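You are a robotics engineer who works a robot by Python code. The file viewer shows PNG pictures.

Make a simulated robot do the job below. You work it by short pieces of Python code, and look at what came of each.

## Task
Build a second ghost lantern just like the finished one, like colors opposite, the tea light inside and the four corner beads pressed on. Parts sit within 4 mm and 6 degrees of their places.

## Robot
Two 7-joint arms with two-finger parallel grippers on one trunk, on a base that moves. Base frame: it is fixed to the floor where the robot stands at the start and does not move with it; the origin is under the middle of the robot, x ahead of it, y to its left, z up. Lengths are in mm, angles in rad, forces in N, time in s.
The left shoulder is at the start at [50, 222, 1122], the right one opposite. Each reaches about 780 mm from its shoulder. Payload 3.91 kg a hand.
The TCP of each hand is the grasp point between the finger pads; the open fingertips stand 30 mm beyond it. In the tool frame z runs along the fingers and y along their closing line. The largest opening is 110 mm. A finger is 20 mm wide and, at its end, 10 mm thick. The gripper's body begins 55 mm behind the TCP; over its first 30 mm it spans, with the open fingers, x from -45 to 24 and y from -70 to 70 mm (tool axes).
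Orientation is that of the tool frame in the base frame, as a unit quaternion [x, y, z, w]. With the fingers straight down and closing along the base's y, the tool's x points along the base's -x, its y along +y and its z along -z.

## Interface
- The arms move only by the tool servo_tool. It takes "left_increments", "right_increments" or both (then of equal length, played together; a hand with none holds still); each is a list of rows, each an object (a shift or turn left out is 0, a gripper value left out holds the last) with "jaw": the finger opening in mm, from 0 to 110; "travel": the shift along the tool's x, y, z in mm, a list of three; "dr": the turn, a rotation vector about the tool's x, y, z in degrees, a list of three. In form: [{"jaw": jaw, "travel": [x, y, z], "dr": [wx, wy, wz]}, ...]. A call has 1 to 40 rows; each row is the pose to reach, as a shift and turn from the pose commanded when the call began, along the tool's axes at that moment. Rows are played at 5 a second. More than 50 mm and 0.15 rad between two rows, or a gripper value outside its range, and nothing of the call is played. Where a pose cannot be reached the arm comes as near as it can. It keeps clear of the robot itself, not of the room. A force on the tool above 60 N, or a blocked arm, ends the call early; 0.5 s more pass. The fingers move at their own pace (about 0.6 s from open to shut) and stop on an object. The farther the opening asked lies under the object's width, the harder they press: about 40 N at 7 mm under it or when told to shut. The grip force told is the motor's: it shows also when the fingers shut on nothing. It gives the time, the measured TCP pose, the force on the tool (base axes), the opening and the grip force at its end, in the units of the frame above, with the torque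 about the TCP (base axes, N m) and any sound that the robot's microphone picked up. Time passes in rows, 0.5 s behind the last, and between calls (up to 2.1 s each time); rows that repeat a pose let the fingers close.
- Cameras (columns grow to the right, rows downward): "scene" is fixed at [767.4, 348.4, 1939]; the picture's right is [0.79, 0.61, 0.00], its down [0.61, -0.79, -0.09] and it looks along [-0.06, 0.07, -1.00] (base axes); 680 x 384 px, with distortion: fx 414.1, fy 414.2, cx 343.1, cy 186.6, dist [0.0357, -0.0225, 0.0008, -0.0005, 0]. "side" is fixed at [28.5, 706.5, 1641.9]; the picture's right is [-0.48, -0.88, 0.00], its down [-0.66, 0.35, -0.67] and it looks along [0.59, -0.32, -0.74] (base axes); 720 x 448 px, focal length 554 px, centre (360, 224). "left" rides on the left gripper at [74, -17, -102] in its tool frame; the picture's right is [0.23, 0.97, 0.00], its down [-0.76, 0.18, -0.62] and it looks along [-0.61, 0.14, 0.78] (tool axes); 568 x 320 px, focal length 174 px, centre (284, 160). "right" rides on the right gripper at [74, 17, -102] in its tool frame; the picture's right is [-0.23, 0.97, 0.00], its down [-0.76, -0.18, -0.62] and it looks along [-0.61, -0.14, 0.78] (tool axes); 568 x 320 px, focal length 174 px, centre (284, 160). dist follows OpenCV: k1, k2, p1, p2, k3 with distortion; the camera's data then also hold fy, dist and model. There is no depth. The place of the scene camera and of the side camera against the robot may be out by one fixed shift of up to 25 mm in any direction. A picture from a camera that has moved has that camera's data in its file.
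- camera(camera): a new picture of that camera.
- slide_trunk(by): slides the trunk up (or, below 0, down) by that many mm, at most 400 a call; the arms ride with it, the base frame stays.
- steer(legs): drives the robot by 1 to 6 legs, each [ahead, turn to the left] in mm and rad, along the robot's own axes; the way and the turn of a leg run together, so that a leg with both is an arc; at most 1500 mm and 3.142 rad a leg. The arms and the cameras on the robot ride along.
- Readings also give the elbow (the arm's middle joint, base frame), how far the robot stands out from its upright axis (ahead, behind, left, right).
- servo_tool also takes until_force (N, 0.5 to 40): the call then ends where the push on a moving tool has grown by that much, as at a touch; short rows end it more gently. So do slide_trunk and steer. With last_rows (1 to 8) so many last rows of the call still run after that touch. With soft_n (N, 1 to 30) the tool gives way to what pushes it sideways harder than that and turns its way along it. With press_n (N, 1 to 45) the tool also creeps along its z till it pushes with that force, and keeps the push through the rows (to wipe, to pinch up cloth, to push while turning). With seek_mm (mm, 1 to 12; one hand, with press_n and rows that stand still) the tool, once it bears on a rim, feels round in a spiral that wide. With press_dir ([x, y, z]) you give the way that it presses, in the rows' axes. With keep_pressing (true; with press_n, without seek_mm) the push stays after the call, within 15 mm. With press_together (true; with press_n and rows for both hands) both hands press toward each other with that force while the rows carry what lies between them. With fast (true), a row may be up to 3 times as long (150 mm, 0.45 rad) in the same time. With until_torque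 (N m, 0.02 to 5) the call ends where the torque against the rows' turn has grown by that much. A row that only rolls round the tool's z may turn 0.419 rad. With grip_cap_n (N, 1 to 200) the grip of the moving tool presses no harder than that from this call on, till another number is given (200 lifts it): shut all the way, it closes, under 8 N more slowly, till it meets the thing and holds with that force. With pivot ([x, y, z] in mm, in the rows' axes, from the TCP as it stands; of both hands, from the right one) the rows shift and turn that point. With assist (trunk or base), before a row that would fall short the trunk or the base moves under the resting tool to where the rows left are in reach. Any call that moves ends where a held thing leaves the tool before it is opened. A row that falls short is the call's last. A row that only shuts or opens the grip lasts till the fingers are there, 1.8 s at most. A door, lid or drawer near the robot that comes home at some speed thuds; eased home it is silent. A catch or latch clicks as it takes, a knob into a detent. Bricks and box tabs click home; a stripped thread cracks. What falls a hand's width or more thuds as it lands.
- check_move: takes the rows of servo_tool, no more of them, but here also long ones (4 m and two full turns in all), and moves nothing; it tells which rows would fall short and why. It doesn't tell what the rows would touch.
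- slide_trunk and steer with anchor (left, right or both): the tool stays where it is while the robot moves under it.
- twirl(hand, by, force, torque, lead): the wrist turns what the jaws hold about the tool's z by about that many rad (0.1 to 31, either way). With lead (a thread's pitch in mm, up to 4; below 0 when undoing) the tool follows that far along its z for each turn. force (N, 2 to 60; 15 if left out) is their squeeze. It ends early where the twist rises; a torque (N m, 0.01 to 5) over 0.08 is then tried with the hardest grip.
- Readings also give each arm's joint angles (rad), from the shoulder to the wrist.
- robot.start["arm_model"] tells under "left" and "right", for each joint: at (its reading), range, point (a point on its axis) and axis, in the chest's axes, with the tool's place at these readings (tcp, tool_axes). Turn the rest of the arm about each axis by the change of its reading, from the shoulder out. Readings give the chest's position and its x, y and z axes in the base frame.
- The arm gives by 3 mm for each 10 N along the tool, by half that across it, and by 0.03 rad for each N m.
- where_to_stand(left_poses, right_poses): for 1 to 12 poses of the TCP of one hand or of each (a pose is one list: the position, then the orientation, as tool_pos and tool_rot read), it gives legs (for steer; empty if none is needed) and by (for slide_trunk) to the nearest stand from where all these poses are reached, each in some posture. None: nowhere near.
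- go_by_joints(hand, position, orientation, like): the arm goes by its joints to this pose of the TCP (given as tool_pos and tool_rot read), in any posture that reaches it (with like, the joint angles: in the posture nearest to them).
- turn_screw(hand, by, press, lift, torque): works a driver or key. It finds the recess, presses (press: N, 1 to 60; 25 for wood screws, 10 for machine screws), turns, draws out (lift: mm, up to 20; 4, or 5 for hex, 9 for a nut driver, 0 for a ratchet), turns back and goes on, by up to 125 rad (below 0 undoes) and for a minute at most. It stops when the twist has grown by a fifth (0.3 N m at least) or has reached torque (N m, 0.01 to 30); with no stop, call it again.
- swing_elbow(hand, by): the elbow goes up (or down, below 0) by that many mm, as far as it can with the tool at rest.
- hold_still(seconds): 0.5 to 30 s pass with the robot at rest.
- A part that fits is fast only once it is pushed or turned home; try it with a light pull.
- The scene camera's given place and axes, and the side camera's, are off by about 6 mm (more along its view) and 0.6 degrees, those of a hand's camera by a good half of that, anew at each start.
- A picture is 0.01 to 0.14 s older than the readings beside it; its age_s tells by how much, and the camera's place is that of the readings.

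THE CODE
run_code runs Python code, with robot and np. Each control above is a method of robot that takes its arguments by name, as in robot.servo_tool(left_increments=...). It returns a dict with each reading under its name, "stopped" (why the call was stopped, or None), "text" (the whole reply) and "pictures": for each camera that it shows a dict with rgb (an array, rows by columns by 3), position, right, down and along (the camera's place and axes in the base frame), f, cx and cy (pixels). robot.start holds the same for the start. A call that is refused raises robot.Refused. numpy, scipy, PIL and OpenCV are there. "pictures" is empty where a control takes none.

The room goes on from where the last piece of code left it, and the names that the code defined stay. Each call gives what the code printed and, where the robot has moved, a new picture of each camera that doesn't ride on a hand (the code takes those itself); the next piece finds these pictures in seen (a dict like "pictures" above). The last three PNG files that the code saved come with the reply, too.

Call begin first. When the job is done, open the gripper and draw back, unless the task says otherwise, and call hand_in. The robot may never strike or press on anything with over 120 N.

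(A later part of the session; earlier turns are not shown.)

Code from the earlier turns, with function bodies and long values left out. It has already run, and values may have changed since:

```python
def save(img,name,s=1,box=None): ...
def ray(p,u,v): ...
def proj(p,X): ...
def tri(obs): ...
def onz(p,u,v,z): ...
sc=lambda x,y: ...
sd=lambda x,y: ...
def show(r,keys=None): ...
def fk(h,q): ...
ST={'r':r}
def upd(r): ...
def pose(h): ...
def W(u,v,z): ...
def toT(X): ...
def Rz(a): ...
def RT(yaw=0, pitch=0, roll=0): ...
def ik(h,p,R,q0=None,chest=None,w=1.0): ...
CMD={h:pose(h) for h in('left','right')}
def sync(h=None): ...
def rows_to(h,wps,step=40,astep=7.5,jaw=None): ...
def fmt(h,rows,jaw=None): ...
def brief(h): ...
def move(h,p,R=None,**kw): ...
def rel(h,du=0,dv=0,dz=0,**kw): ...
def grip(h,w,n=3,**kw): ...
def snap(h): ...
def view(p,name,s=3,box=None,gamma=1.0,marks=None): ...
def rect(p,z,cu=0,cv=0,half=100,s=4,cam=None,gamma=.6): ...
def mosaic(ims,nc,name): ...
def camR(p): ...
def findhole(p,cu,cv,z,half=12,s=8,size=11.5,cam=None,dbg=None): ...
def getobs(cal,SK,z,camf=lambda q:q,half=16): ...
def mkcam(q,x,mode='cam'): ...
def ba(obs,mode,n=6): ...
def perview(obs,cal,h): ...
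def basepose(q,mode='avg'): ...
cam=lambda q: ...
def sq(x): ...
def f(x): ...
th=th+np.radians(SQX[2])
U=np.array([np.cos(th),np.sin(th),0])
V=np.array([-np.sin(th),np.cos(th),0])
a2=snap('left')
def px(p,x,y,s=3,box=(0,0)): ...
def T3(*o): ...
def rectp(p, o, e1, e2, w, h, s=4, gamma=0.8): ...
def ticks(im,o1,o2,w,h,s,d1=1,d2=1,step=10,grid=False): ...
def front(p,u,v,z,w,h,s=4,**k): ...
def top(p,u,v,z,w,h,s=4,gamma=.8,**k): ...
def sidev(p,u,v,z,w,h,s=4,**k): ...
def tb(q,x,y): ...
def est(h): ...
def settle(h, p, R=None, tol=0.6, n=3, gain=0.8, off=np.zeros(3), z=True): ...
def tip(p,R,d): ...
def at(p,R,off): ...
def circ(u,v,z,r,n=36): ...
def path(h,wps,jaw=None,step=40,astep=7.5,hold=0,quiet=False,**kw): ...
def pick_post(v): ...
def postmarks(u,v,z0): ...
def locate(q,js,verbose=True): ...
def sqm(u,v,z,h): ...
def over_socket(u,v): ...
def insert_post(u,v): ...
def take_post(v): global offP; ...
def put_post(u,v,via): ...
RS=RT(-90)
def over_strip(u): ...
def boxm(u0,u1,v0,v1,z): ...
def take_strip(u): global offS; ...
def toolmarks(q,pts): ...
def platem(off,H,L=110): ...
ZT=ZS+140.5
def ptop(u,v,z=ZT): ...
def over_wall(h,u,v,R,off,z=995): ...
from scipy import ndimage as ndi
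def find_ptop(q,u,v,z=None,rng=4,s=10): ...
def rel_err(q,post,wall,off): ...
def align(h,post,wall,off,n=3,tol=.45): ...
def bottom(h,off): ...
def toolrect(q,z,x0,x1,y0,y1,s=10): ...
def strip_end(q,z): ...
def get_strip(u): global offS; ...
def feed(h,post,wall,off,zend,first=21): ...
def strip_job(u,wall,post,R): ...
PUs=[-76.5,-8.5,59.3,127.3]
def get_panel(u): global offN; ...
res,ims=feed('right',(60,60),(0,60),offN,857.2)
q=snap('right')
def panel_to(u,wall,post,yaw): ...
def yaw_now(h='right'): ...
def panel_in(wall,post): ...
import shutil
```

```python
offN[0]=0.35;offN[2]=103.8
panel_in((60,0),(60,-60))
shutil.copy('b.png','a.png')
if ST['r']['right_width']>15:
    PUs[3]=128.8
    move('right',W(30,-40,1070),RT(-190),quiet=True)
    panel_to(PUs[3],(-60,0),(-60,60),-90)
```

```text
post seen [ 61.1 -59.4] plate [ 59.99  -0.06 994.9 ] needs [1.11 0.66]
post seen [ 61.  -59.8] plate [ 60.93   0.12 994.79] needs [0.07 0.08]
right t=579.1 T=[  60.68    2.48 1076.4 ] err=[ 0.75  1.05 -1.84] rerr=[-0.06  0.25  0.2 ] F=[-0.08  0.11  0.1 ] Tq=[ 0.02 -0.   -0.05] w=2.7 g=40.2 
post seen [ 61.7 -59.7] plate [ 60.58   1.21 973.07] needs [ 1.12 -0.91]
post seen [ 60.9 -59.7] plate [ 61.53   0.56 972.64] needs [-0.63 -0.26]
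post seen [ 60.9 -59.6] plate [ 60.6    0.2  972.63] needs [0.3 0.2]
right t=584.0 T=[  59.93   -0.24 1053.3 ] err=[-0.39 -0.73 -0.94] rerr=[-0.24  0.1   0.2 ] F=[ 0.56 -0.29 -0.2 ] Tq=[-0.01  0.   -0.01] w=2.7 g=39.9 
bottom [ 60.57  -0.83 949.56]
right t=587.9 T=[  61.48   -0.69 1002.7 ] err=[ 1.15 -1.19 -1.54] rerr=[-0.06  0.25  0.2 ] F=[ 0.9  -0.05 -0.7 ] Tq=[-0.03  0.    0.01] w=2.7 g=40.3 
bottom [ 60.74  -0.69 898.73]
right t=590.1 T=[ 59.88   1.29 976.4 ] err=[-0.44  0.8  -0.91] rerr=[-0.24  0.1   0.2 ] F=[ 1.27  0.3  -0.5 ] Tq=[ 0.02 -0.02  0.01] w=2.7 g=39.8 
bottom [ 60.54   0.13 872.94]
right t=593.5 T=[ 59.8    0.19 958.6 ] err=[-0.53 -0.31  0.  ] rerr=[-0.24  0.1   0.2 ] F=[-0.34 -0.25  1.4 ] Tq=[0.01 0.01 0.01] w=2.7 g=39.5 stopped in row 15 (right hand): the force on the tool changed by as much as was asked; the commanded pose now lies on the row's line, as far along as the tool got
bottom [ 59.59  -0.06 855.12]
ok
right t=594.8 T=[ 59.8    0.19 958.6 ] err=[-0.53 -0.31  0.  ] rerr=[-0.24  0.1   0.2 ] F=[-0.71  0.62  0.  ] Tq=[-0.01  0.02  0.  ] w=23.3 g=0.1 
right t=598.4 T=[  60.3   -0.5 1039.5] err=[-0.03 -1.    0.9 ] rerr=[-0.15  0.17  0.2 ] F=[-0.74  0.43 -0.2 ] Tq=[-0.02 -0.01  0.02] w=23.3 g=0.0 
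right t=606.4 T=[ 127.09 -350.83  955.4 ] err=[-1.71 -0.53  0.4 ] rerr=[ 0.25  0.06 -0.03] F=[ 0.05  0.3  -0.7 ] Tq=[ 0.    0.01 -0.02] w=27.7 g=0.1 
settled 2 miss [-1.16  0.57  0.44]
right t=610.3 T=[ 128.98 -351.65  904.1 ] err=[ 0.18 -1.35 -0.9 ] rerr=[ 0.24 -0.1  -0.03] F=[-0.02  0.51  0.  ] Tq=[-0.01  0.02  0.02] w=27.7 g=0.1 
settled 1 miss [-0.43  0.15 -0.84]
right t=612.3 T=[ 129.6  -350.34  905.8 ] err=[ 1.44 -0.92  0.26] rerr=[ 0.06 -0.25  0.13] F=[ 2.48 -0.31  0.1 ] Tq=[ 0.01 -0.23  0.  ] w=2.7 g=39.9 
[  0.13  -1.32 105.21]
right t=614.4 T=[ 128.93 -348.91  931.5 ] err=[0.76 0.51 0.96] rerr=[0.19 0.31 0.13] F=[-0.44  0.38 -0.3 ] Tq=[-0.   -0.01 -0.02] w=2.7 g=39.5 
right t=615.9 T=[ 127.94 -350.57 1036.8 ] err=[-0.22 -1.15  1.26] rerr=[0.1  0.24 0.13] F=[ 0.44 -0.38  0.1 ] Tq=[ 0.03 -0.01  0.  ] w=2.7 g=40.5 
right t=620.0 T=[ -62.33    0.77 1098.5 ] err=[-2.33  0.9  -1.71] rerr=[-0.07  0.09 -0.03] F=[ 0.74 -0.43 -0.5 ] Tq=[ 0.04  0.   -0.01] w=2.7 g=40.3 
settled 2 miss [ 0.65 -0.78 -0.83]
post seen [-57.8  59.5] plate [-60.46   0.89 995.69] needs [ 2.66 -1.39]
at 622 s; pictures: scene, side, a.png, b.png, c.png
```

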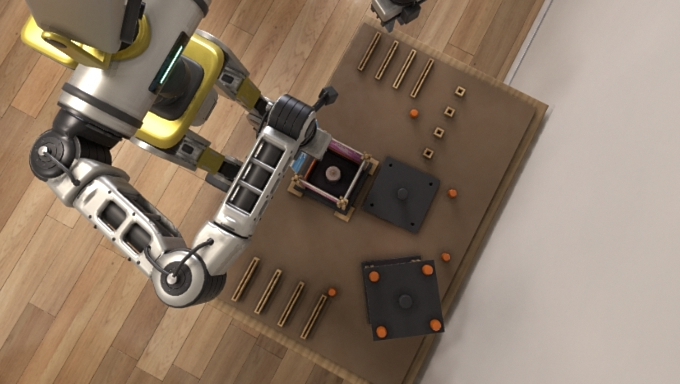

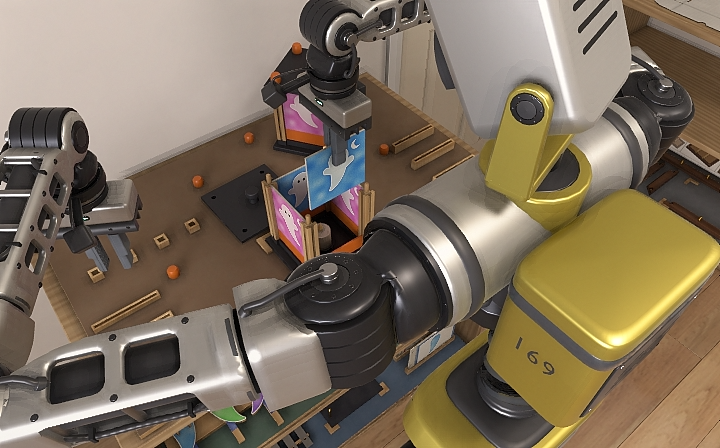

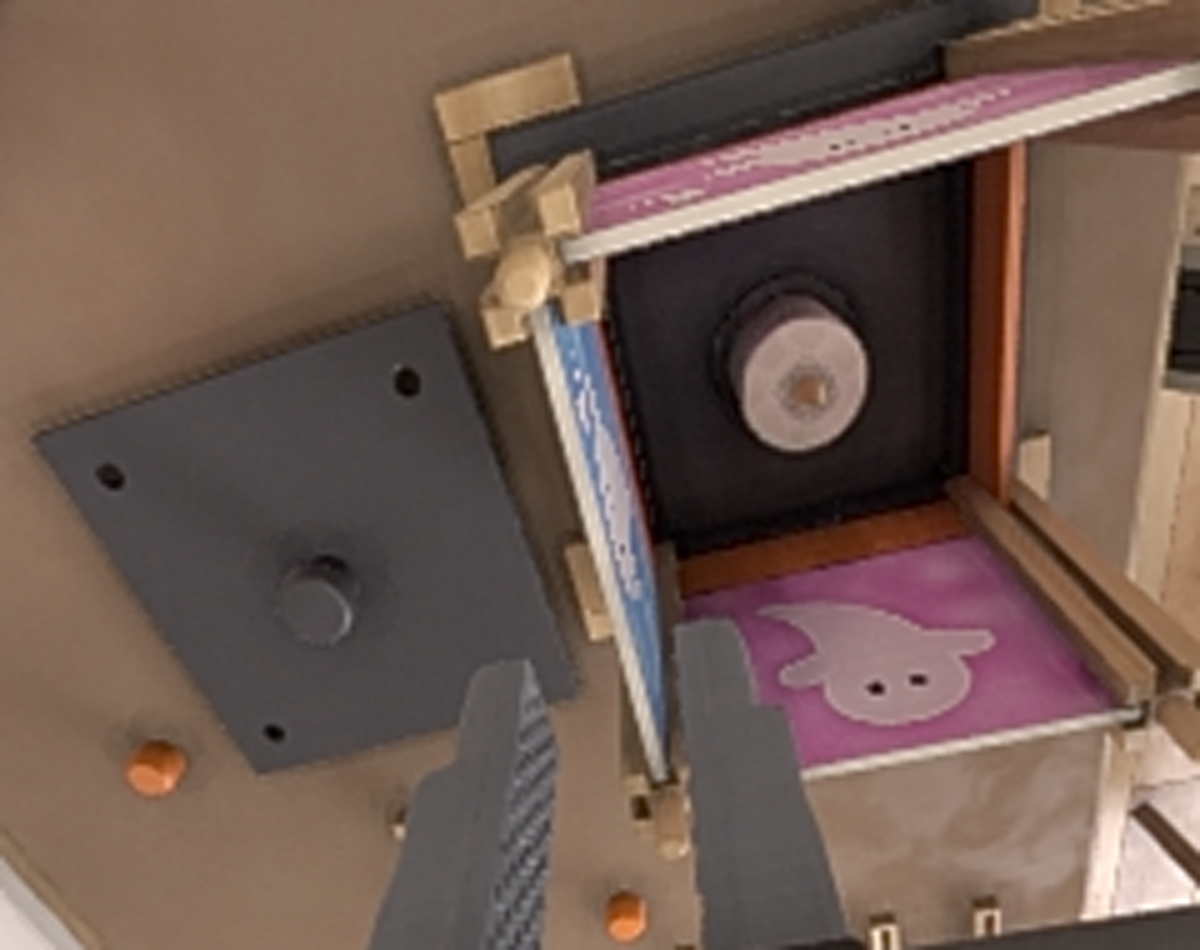

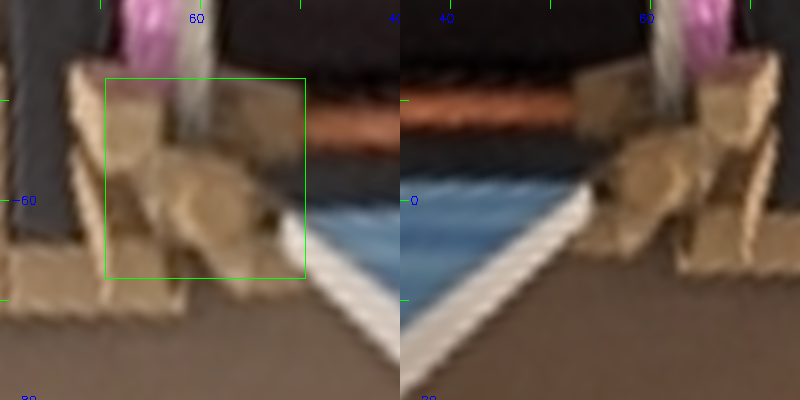

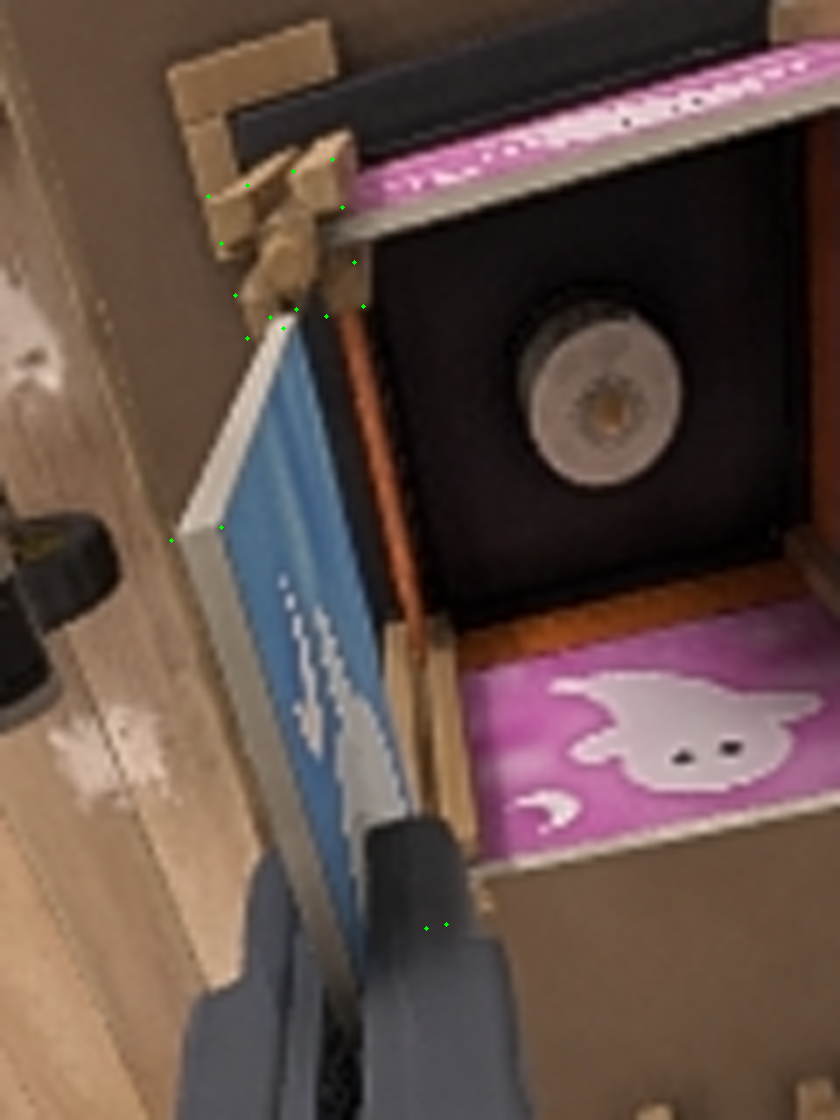

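```python
rel('right',du=1.0,dv=-.9,hold=2)
r=rel('right',dz=-21,step=3,until_force=2.5)
q=snap('right');d,i1=rel_err(q,(-60,60),(-60,0),offN)
mosaic([top(q,-60,60,ZT,40,40,16)],1,'a.png')
```

```text
right t=622.3 T=[ -59.88    0.26 1100.5 ] err=[-1.18 -0.04  0.16] rerr=[-0.07  0.09 -0.03] F=[ 0.23  0.16 -0.2 ] Tq=[-0.01  0.   -0.01] w=2.7 g=40.5 
right t=624.1 T=[ -58.17    0.18 1081.3 ] err=[ 0.53 -0.12  1.96] rerr=[-0.07  0.09 -0.03] F=[-0.17  0.84  0.1 ] Tq=[-0.03 -0.    0.01] w=2.7 g=39.9 
post seen [-59.4  59.8] plate [-58.23   0.4  975.28] needs [-1.17 -0.6 ]
at 624 s; pictures: scene, side, a.png
```

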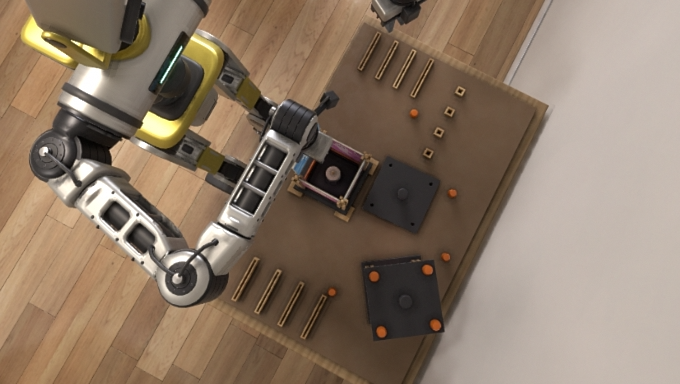

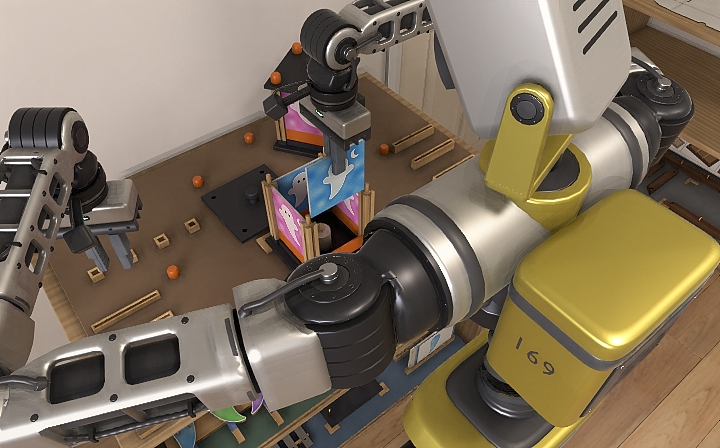

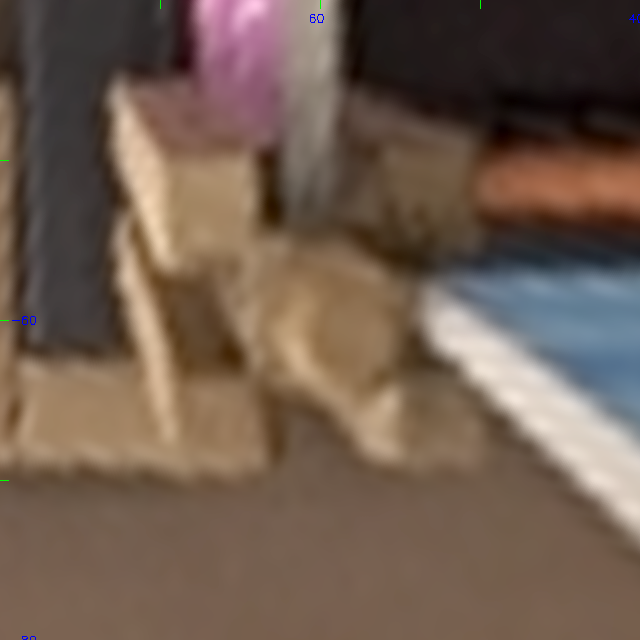

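```python
rel('right',du=-.9,dv=-.5,hold=2)
q=snap('right');d,i1=rel_err(q,(-60,60),(-60,0),offN)
r=rel('right',dz=-25,step=1.5,until_force=3);b,q=bottom('right',offN)
if not r['stopped']:
    r=rel('right',dz=-78,step=3,until_force=4);b,q=bottom('right',offN)
if not r['stopped']:
    r=rel('right',dz=-23,step=1.5,until_force=3);b,q=bottom('right',offN)
    if abs(b[2]-856.5)<2.5:
        grip('right',24,n=4);rel('right',dz=80,step=12,until_force=4)
        move('right',W(20,0,1060),RT(-90),jaw=110,hold=3)
q=snap('right');view(q,'a.png',3,gamma=.8);
```

```text
right t=624.8 T=[ -59.19   -0.46 1080.3 ] err=[ 0.41 -0.26  0.96] rerr=[-0.07  0.09 -0.03] F=[ 0.   0.  -0.3] Tq=[ 0.05 -0.01  0.02] w=2.7 g=40.5 
post seen [-59.9  59.3] plate [-59.77  -0.67 974.87] needs [-0.13 -0.03]
right t=628.5 T=[ -59.01   -0.59 1056.4 ] err=[ 0.59 -0.39  2.06] rerr=[-0.15  0.17 -0.03] F=[-0.51 -0.63 -0.2 ] Tq=[ 0.02 -0.    0.04] w=2.7 g=39.3 
bottom [-58.95  -1.   950.85]
right t=634.1 T=[-59.93  -0.03 978.1 ] err=[-0.33  0.16  1.76] rerr=[-0.07  0.09 -0.03] F=[-0.94 -0.15 -0.5 ] Tq=[ 0.01 -0.    0.01] w=2.7 g=40.1 
bottom [-59.95  -0.3  872.29]
right t=637.2 T=[-60.42  -1.17 961.9 ] err=[-0.82 -0.97  0.  ] rerr=[ 0.    0.   -0.03] F=[0.61 0.61 2.  ] Tq=[ 0.05 -0.01  0.03] w=2.7 g=40.4 stopped in row 13 (right hand): the force on the tool changed by as much as was asked; the commanded pose now lies on the row's line, as far along as the tool got
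bottom [-60.4   -0.04 856.91]
right t=638.6 T=[-60.44  -1.27 961.9 ] err=[-0.84 -1.07  0.  ] rerr=[ 0.    0.   -0.03] F=[-0.03 -0.2  -0.1 ] Tq=[-0.   -0.03  0.  ] w=23.4 g=0.1 
right t=642.3 T=[ -60.74   -0.   1042.8 ] err=[-1.14  0.2   0.9 ] rerr=[ 0.    0.   -0.03] F=[-0.38  0.16  0.3 ] Tq=[ 0.01 -0.01  0.01] w=23.4 g=0.0 
right t=643.5 T=[  18.32    0.04 1060.4 ] err=[-1.68  0.04  0.4 ] rerr=[0.19 0.31 0.04] F=[-0.18  0.13  0.4 ] Tq=[-0.02 -0.01  0.01] w=109.6 g=0.0
at 644 s; pictures: scene, side, a.png
```

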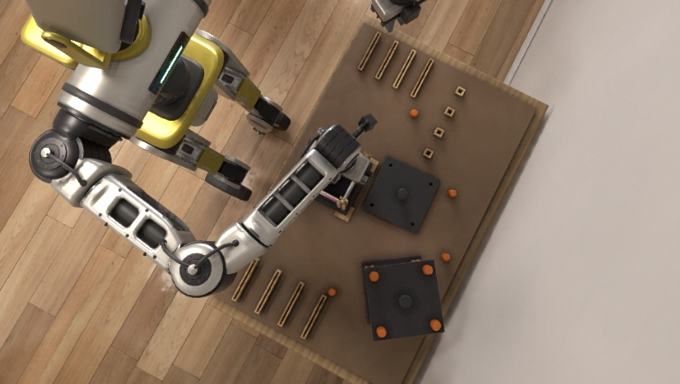

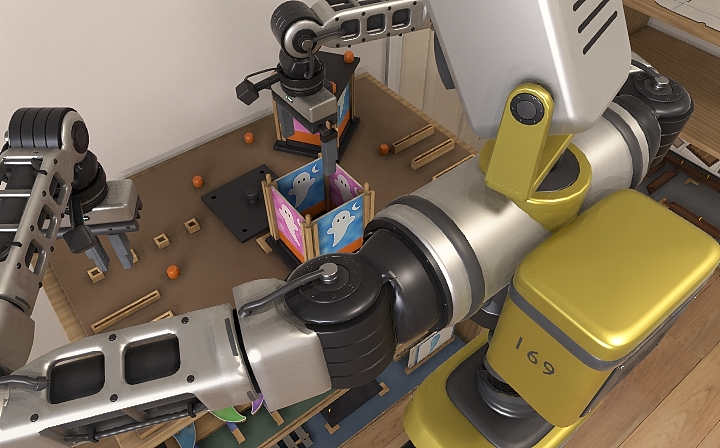

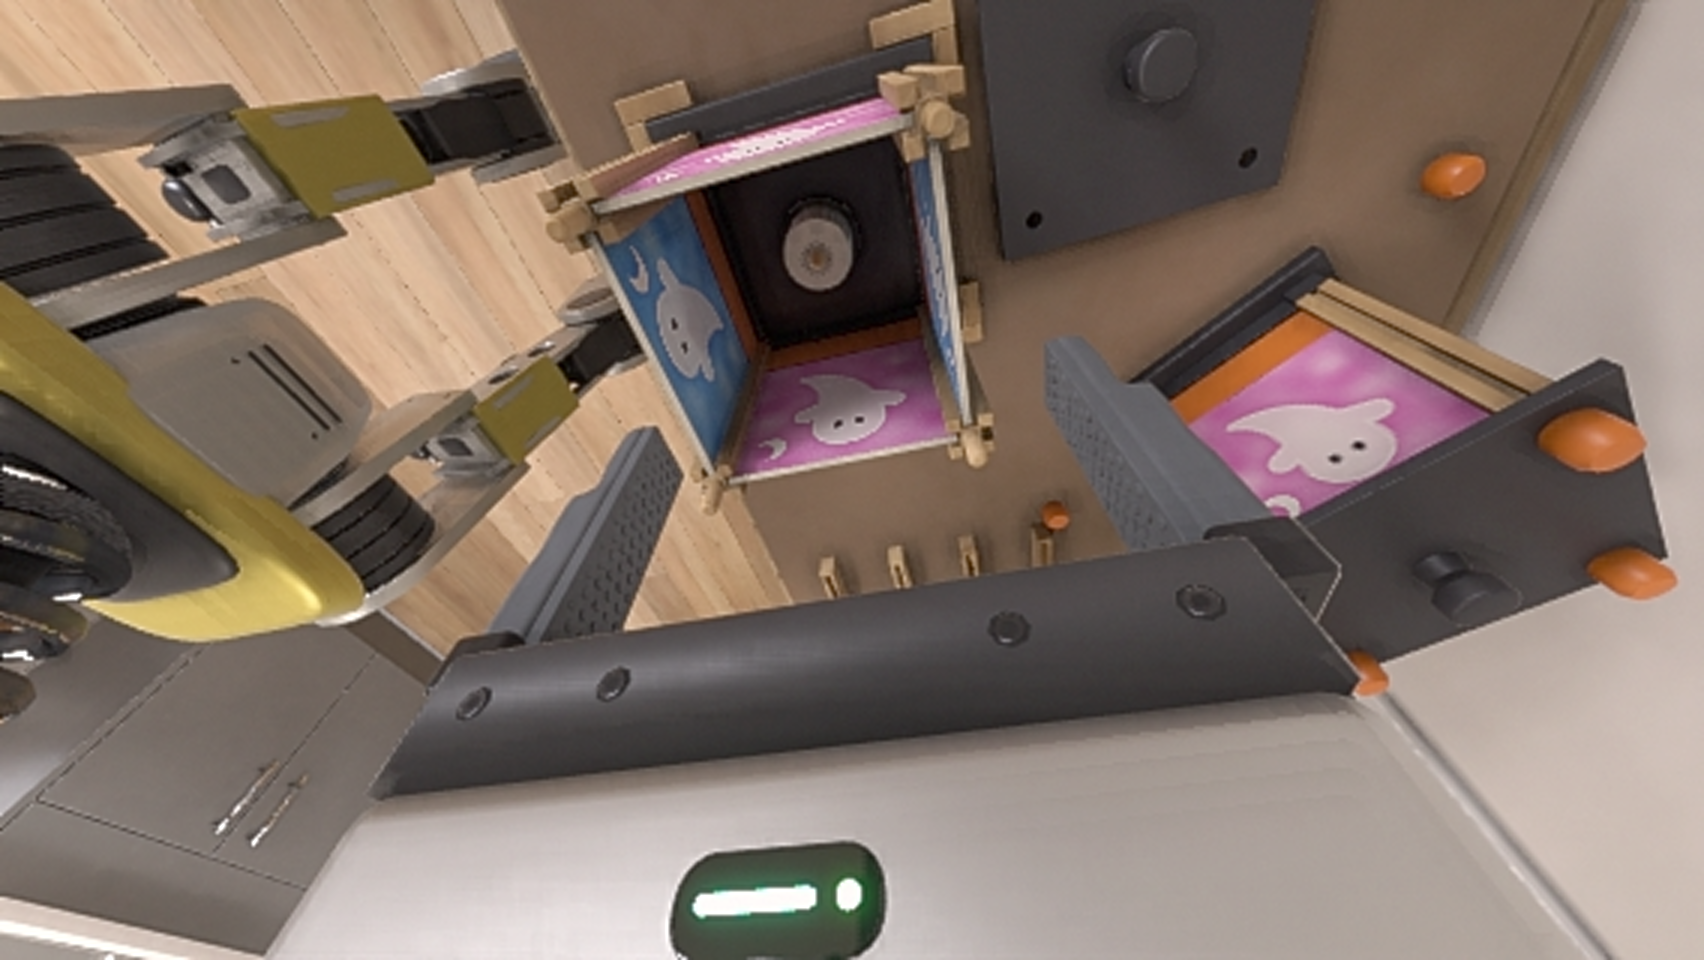

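```python
qa=q
path('right',[(W(0,-200,1080),RT(-60)),(W(-40,-340,1060),RT(-30))],quiet=True)
RR=RT(-180,-15)
for p_ in [(187,40,850),(187,40,1080),(0,0,1080),(0,0,1020)]:
    print(p_,*ik('left',W(*p_),RR,q0=[1.4,.2,-1.6,1,1.4,-1.3,-2.2])[:2])
path('left',[(W(0,200,1080),RT(-90)),(W(0,0,1060),RT(-180))],jaw=110,hold=3)
qb=snap('left')
ims=[]
for qq in(qa,qb):
    for u,v in((60,60),(60,-60),(-60,-60),(-60,60)): ims.append(top(qq,u,v,ZT,40,40,9))
mosaic(ims,4,'a.png')
move('left',W(170,45,1040),RR,hold=3);qc=snap('left');view(qc,'b.png',3,gamma=.7);
print(ST['r']['left_joint angles'],toT(ST['r']['left_elbow']))
```

```text
(187, 40, 850) [ 1.17 -0.06 -1.49  0.54  1.1  -1.08 -2.46] 0.013926772207265679
(187, 40, 1080) [ 1.64  0.12 -1.59  0.94  1.44 -1.42 -2.31] 0.004306917417063946
(0, 0, 1080) [ 1.83  0.27 -1.74  1.82  1.52 -1.41 -1.6 ] 0.0015068779854133473
(0, 0, 1020) [ 1.66  0.27 -1.76  1.82  1.35 -1.38 -1.56] 0.0014076752191699096
left t=650.9 T=[   0.32   -0.95 1060.3 ] err=[ 0.32 -0.95  0.3 ] rerr=[0.12 0.1  0.15] F=[ 0.26 -0.25 -0.6 ] Tq=[ 0.01 -0.02  0.02] w=110.0 g=0.1 
left t=652.6 T=[ 173.03   43.34 1041.  ] err=[ 3.03 -1.66  1.  ] rerr=[ 0.24 -0.01  0.27] F=[-0.71  0.02 -0.2 ] Tq=[-0.    0.03 -0.01] w=110.0 g=0.1 
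[1.464, 0.171, -1.41, 1.068, 1.206, -1.478, -2.258] [ -74.46  255.44 1205.8 ]
at 653 s; pictures: scene, side, a.png, b.png
```

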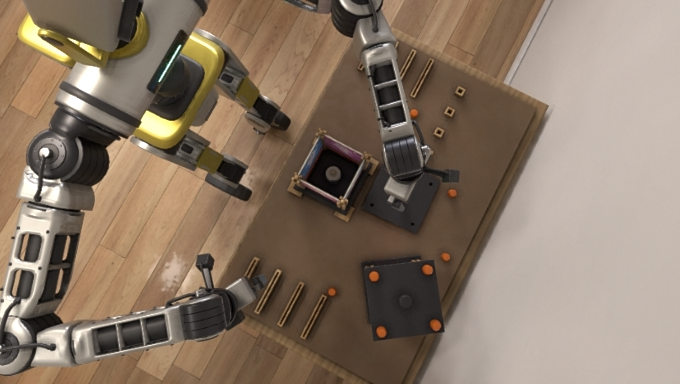

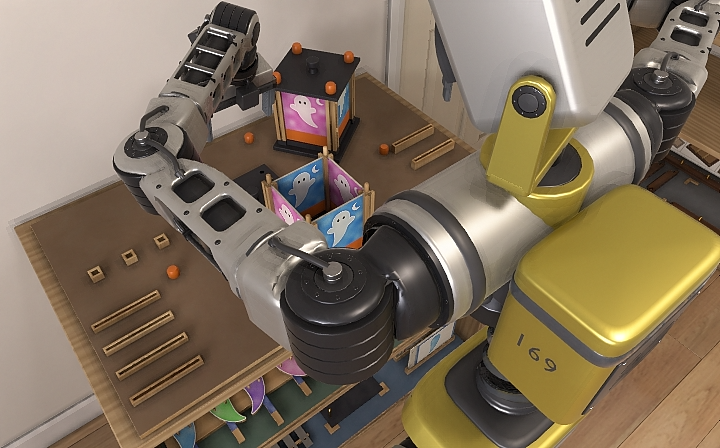

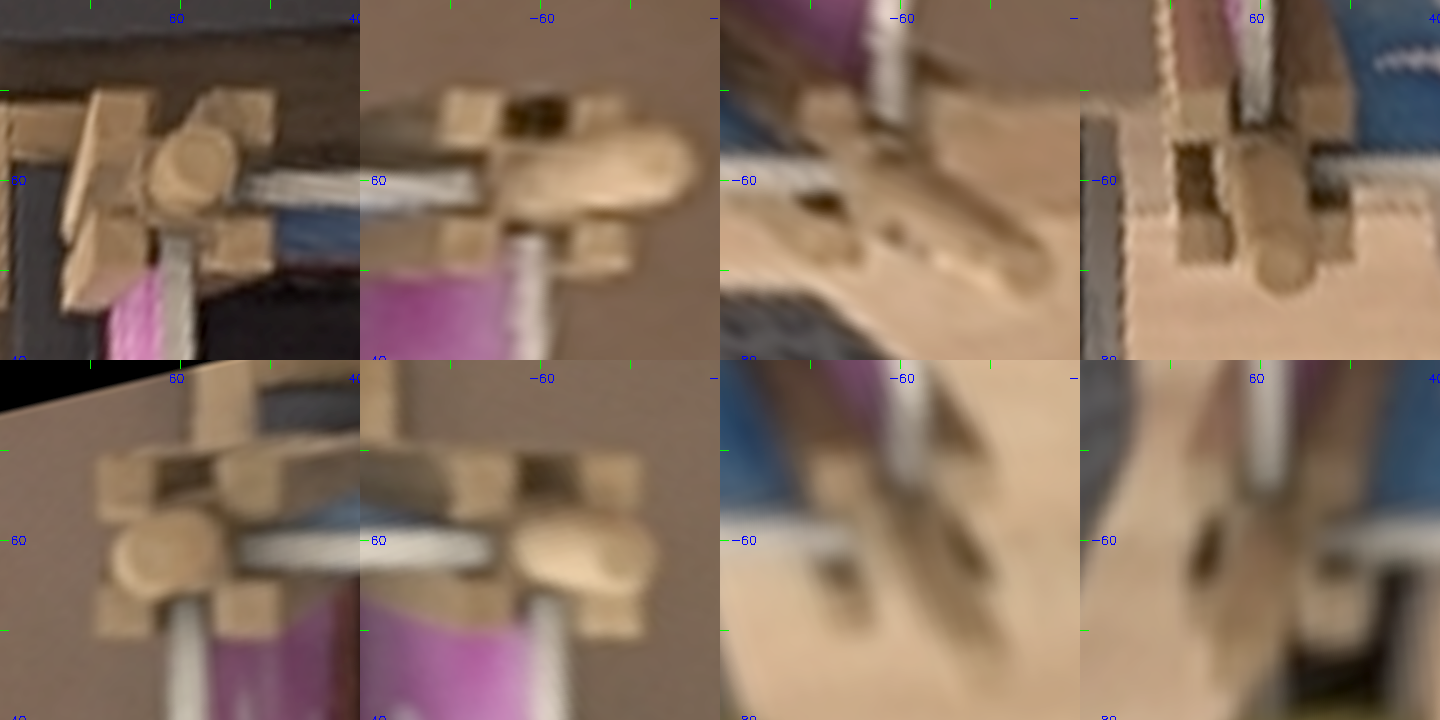

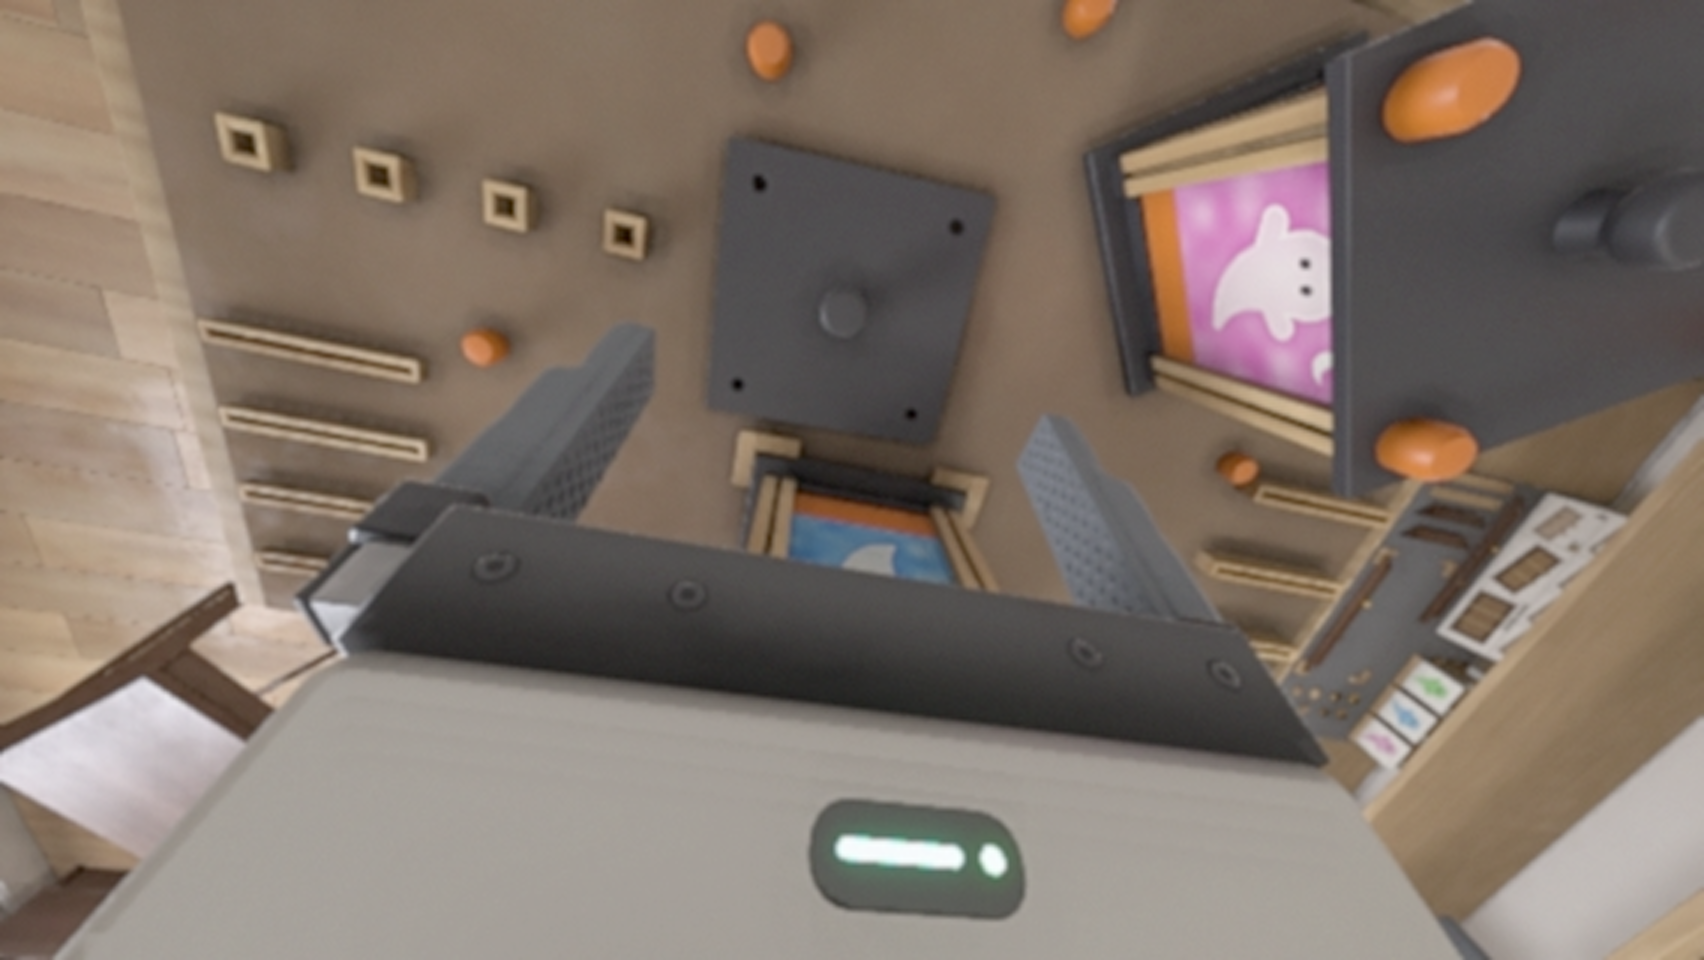

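```python
move('left',tip(W(187.5,40,875),RR,22),RR,step=25,hold=3,jaw=56)
print(ST['r']['left_joint angles'],toT(ST['r']['left_elbow']))
qd=snap('left')
def round_hole(q,u,v,z,half=12,s=10):
    a=rectp(q,(u,v,z),(0,-1,0),(1,0,0),2*half,2*half,s,gamma=1).astype(float).mean(2)
    bg=np.median(a);lo=np.percentile(a,2);m=a<(bg+lo)/2
    lab,n=ndi.label(m);k=np.argmax(ndi.sum(m,lab,range(1,n+1)))+1;m=ndi.binary_fill_holes(lab==k)
    y,x=ndi.center_of_mass(m)
    return np.array([u+half-(y+.5)/s,v+half-(x+.5)/s]),2*np.sqrt(m.sum()/np.pi)/s
H0=[(245.5,102.5),(251,-17.5),(131,-22.5),(125,97.5)]
for j,(u,v) in enumerate(H0):
    o=[]
    for qq in (qc,qd):
        c,dm=round_hole(qq,u,v,807.5);print(j,c,round(dm,1),end=' | ');o.append((cam(qq),*proj(cam(qq),W(*c,807.5))[0]))
    print(T3(*o))
mosaic([top(qd,187,40,807.5,180,180,5,gamma=.5),top(qd,187,40,835,60,60,15,gamma=.5)],2,'a.png')
mosaic([front(a2,187,40,820,60,60,10),sidev(qa,187,40,820,60,60,10)],2,'b.png')
```

```text
left t=654.5 T=[184.13  40.6  895.5 ] err=[ 2.33  0.6  -0.75] rerr=[ 0.23 -0.12  0.27] F=[-0.46 -0.94  0.1 ] Tq=[0.01 0.01 0.02] w=56.1 g=0.1 
[1.258, 0.052, -1.515, 0.785, 1.127, -1.19, -2.34] [ -84.69  217.39 1141.5 ]
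0 [244.5  103.09] 7.8 | 0 [244.88 103.14] 9.0 | (array([244.65, 103.03, 807.99]), array([0.2, 0.2]))
1 [249.17 -17.39] 8.3 | 1 [249.94 -18.45] 9.4 | (array([248.78, -15.6 , 815.34]), array([0.3, 0.3]))
2 [128.82 -22.14] 7.8 | 2 [127.41 -21.55] 7.4 | (array([129.37, -20.78, 810.94]), array([0.6, 0.6]))
3 [124.01  98.64] 7.8 | 3 [115.88  92.43] 10.0 | (array([129.37,  92.33, 831.08]), array([3.9, 3.9]))
at 655 s; pictures: scene, side, a.png, b.png
```

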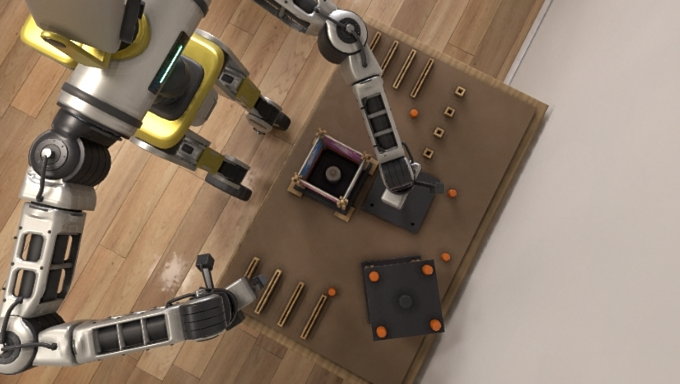

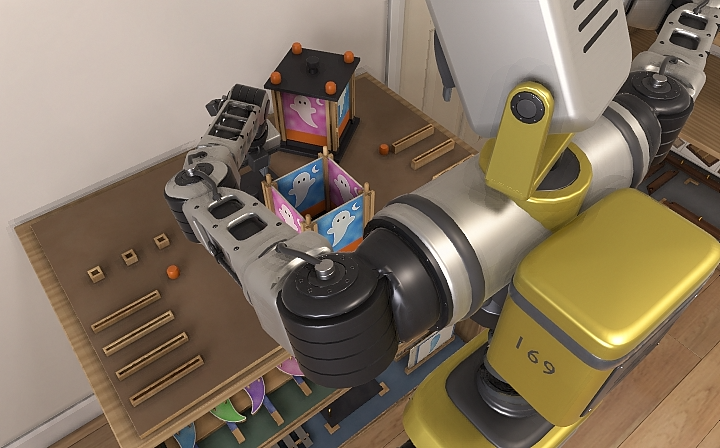

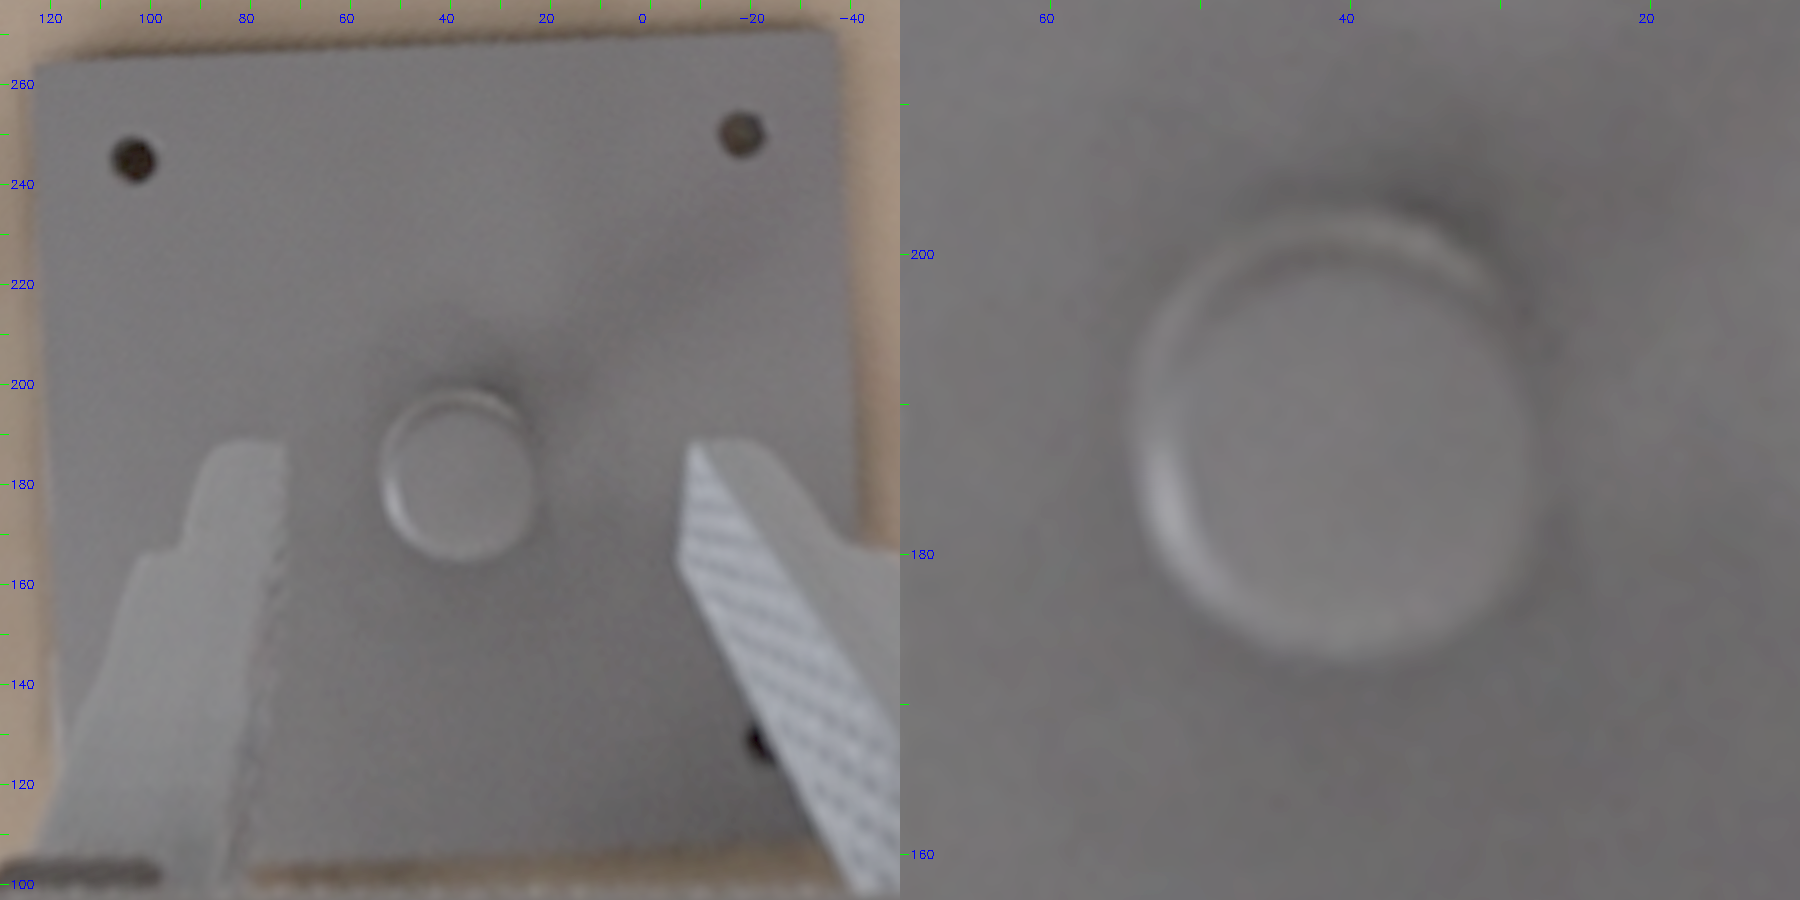

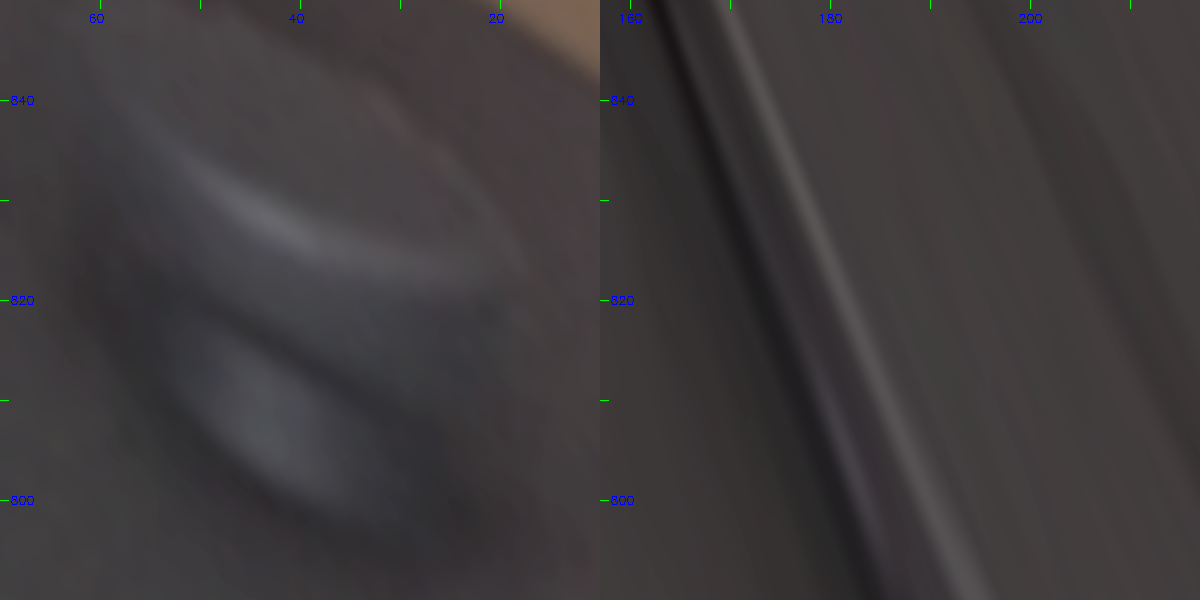

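```python
RRp=RT(-180+2.3,-15);KC=(186.8,40.5)
r=move('left',tip(W(*KC,831.5),RRp,15),RRp,step=4,until_force=3);assert not r['stopped']
settle('left',W(*KC,831.5),off=np.array([0,0,15.]))
grip('left',0,n=6,grip_cap_n=45)
e,Re,qg=est('left')
RroofT=Re.T@Rz(np.degrees(th)+2.3);offR=Re.T@(W(*KC,809)-e);print(offR)
rel('left',dz=30,step=4,hold=3)
ql=snap('left');upd(robot.hold_still(seconds=1));brief('left')
def holesT(off,RT_): return [off+RT_@np.array([a*60,b*60,0]) for a,b in((1,1),(1,-1),(-1,-1),(-1,1))]
mosaic([view(x,None,3,(130,0,440,210),gamma=.7,marks=toolmarks(x,holesT(offR,RroofT))) for x in(qg,ql)],2,'a.png')
```

```text
left t=657.5 T=[184.05  40.72 847.4 ] err=[1.13 0.37 1.41] rerr=[ 0.09 -0.03 -0.07] F=[ 0.16  0.38 -0.2 ] Tq=[ 0.01 -0.   -0.02] w=56.1 g=0.1 
settled 2 miss [-0.71  0.04 -0.12]
left t=660.6 T=[183.75  40.16 846.  ] err=[1.63 0.35 1.08] rerr=[ 0.08 -0.03  0.04] F=[-0.53 -0.12 -1.  ] Tq=[-0.01  0.02  0.  ] w=26.8 g=39.5 
[-6.53  0.27 36.66]
left t=662.9 T=[183.74  40.67 875.  ] err=[1.61 0.86 0.08] rerr=[ 0.08 -0.03  0.04] F=[ 0.07 -0.21 -1.6 ] Tq=[-0.02 -0.01  0.04] w=26.8 g=40.0 
left t=663.9 T=[183.51  40.5  874.7 ] err=[ 1.38  0.69 -0.22] rerr=[ 0.09 -0.03 -0.07] F=[ 0.39 -0.07 -1.2 ] Tq=[-0.01 -0.03 -0.02] w=26.8 g=40.1
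at 664 s; pictures: scene, side, a.png
```

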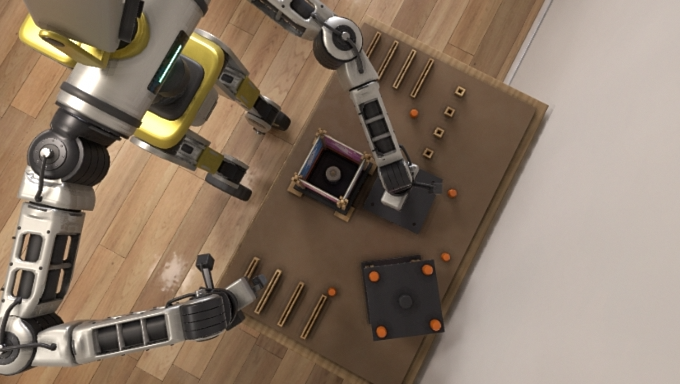

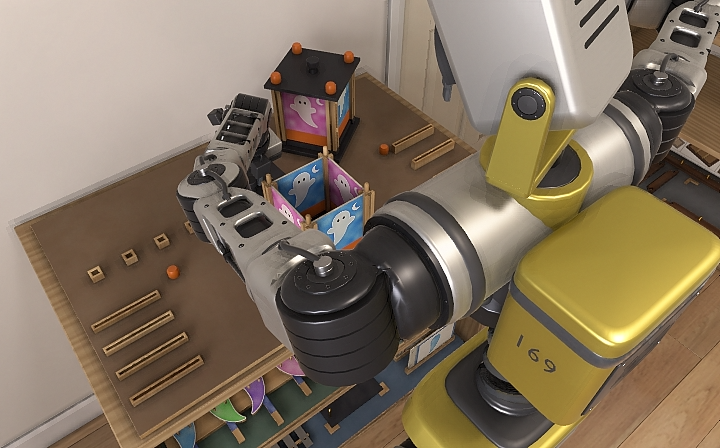

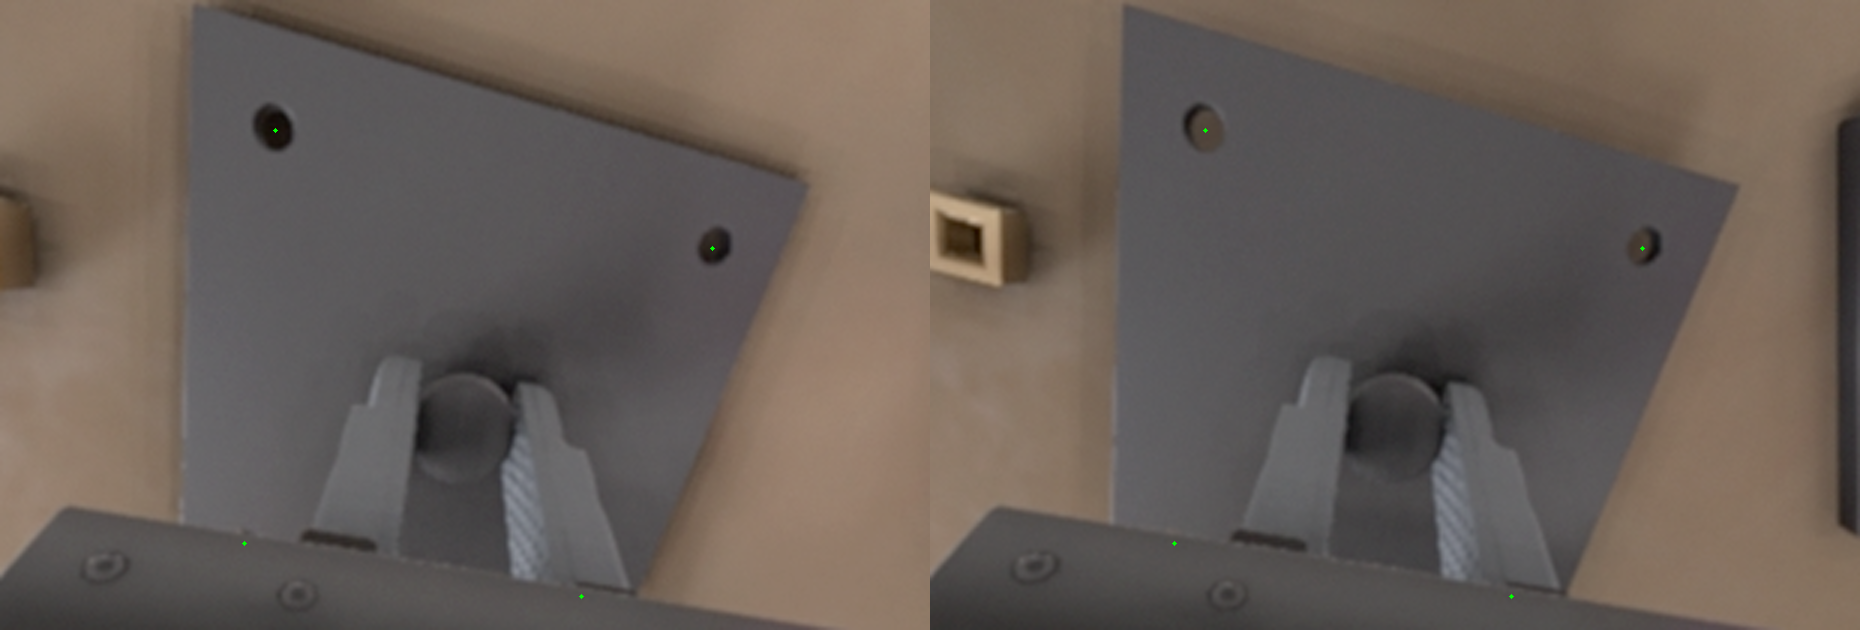

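```python
for z in (808,809,810):
    c0,d0=round_hole(qg,245,103,z);c1,d1_=round_hole(qg,249.5,-17.5,z);print(z,c0,c1,np.linalg.norm(c0-c1),d0,d1_)
z=810;c0,_=round_hole(qg,245,103,z);c1,_=round_hole(qg,249.5,-17.5,z)
ev=(c0-c1)/np.linalg.norm(c0-c1);eu=np.array([ev[1],-ev[0]]);cc=(c0+c1)/2-60*eu;ang=np.degrees(np.arctan2(eu[1],eu[0]));print(cc,ang)
p_,R_=basepose(qg);offR=R_.T@(W(*cc,809.5)-p_);print(offR)
a_hand=np.degrees(np.arctan2(R_[:,1]@V,R_[:,1]@U));print('hand y dir',a_hand)
yaw_place=(a_hand+90-180)-ang;print(yaw_place)
RRq=RT(yaw_place,-15)
path('left',[(at(W(190,42,1040),RRp,offR),RRp),(at(W(0,0,1040),RRq,offR),RRq),(at(W(0,0,1010),RRq,offR),RRq)],step=20,hold=3)
q=settle('left',W(0,0,1010),off=offR)
view(q,'a.png',3,gamma=.7);
mosaic([top(q,60,v,1010,30,30,15,gamma=.6) for v in(60,-60)],2,'b.png')
```

```text
808 [244.47 103.35] [249.6  -18.09] 121.5452093442838 9.45754080179648 9.37709565694039
809 [244.36 103.07] [249.45 -17.6 ] 120.77110578323834 9.398118280713337 9.319209695375754
810 [244.25 102.78] [249.32 -17.1 ] 119.99286538794765 9.334908378858065 9.260961922681712
[186.84  40.31] 2.4196140442905514
[-6.02  0.31 36.04]
hand y dir -87.73654679654507
-180.1561608408356
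left t=669.2 T=[  -2.95   -0.51 1046.4 ] err=[ 0.56 -0.83  0.03] rerr=[ 0.33 -0.02  0.56] F=[ 0.69  0.49 -1.6 ] Tq=[0.03 0.01 0.01] w=26.8 g=40.5 
settled 2 miss [ 1.03 -0.3  -1.39]
at 671 s; pictures: scene, side, a.png, b.png
```

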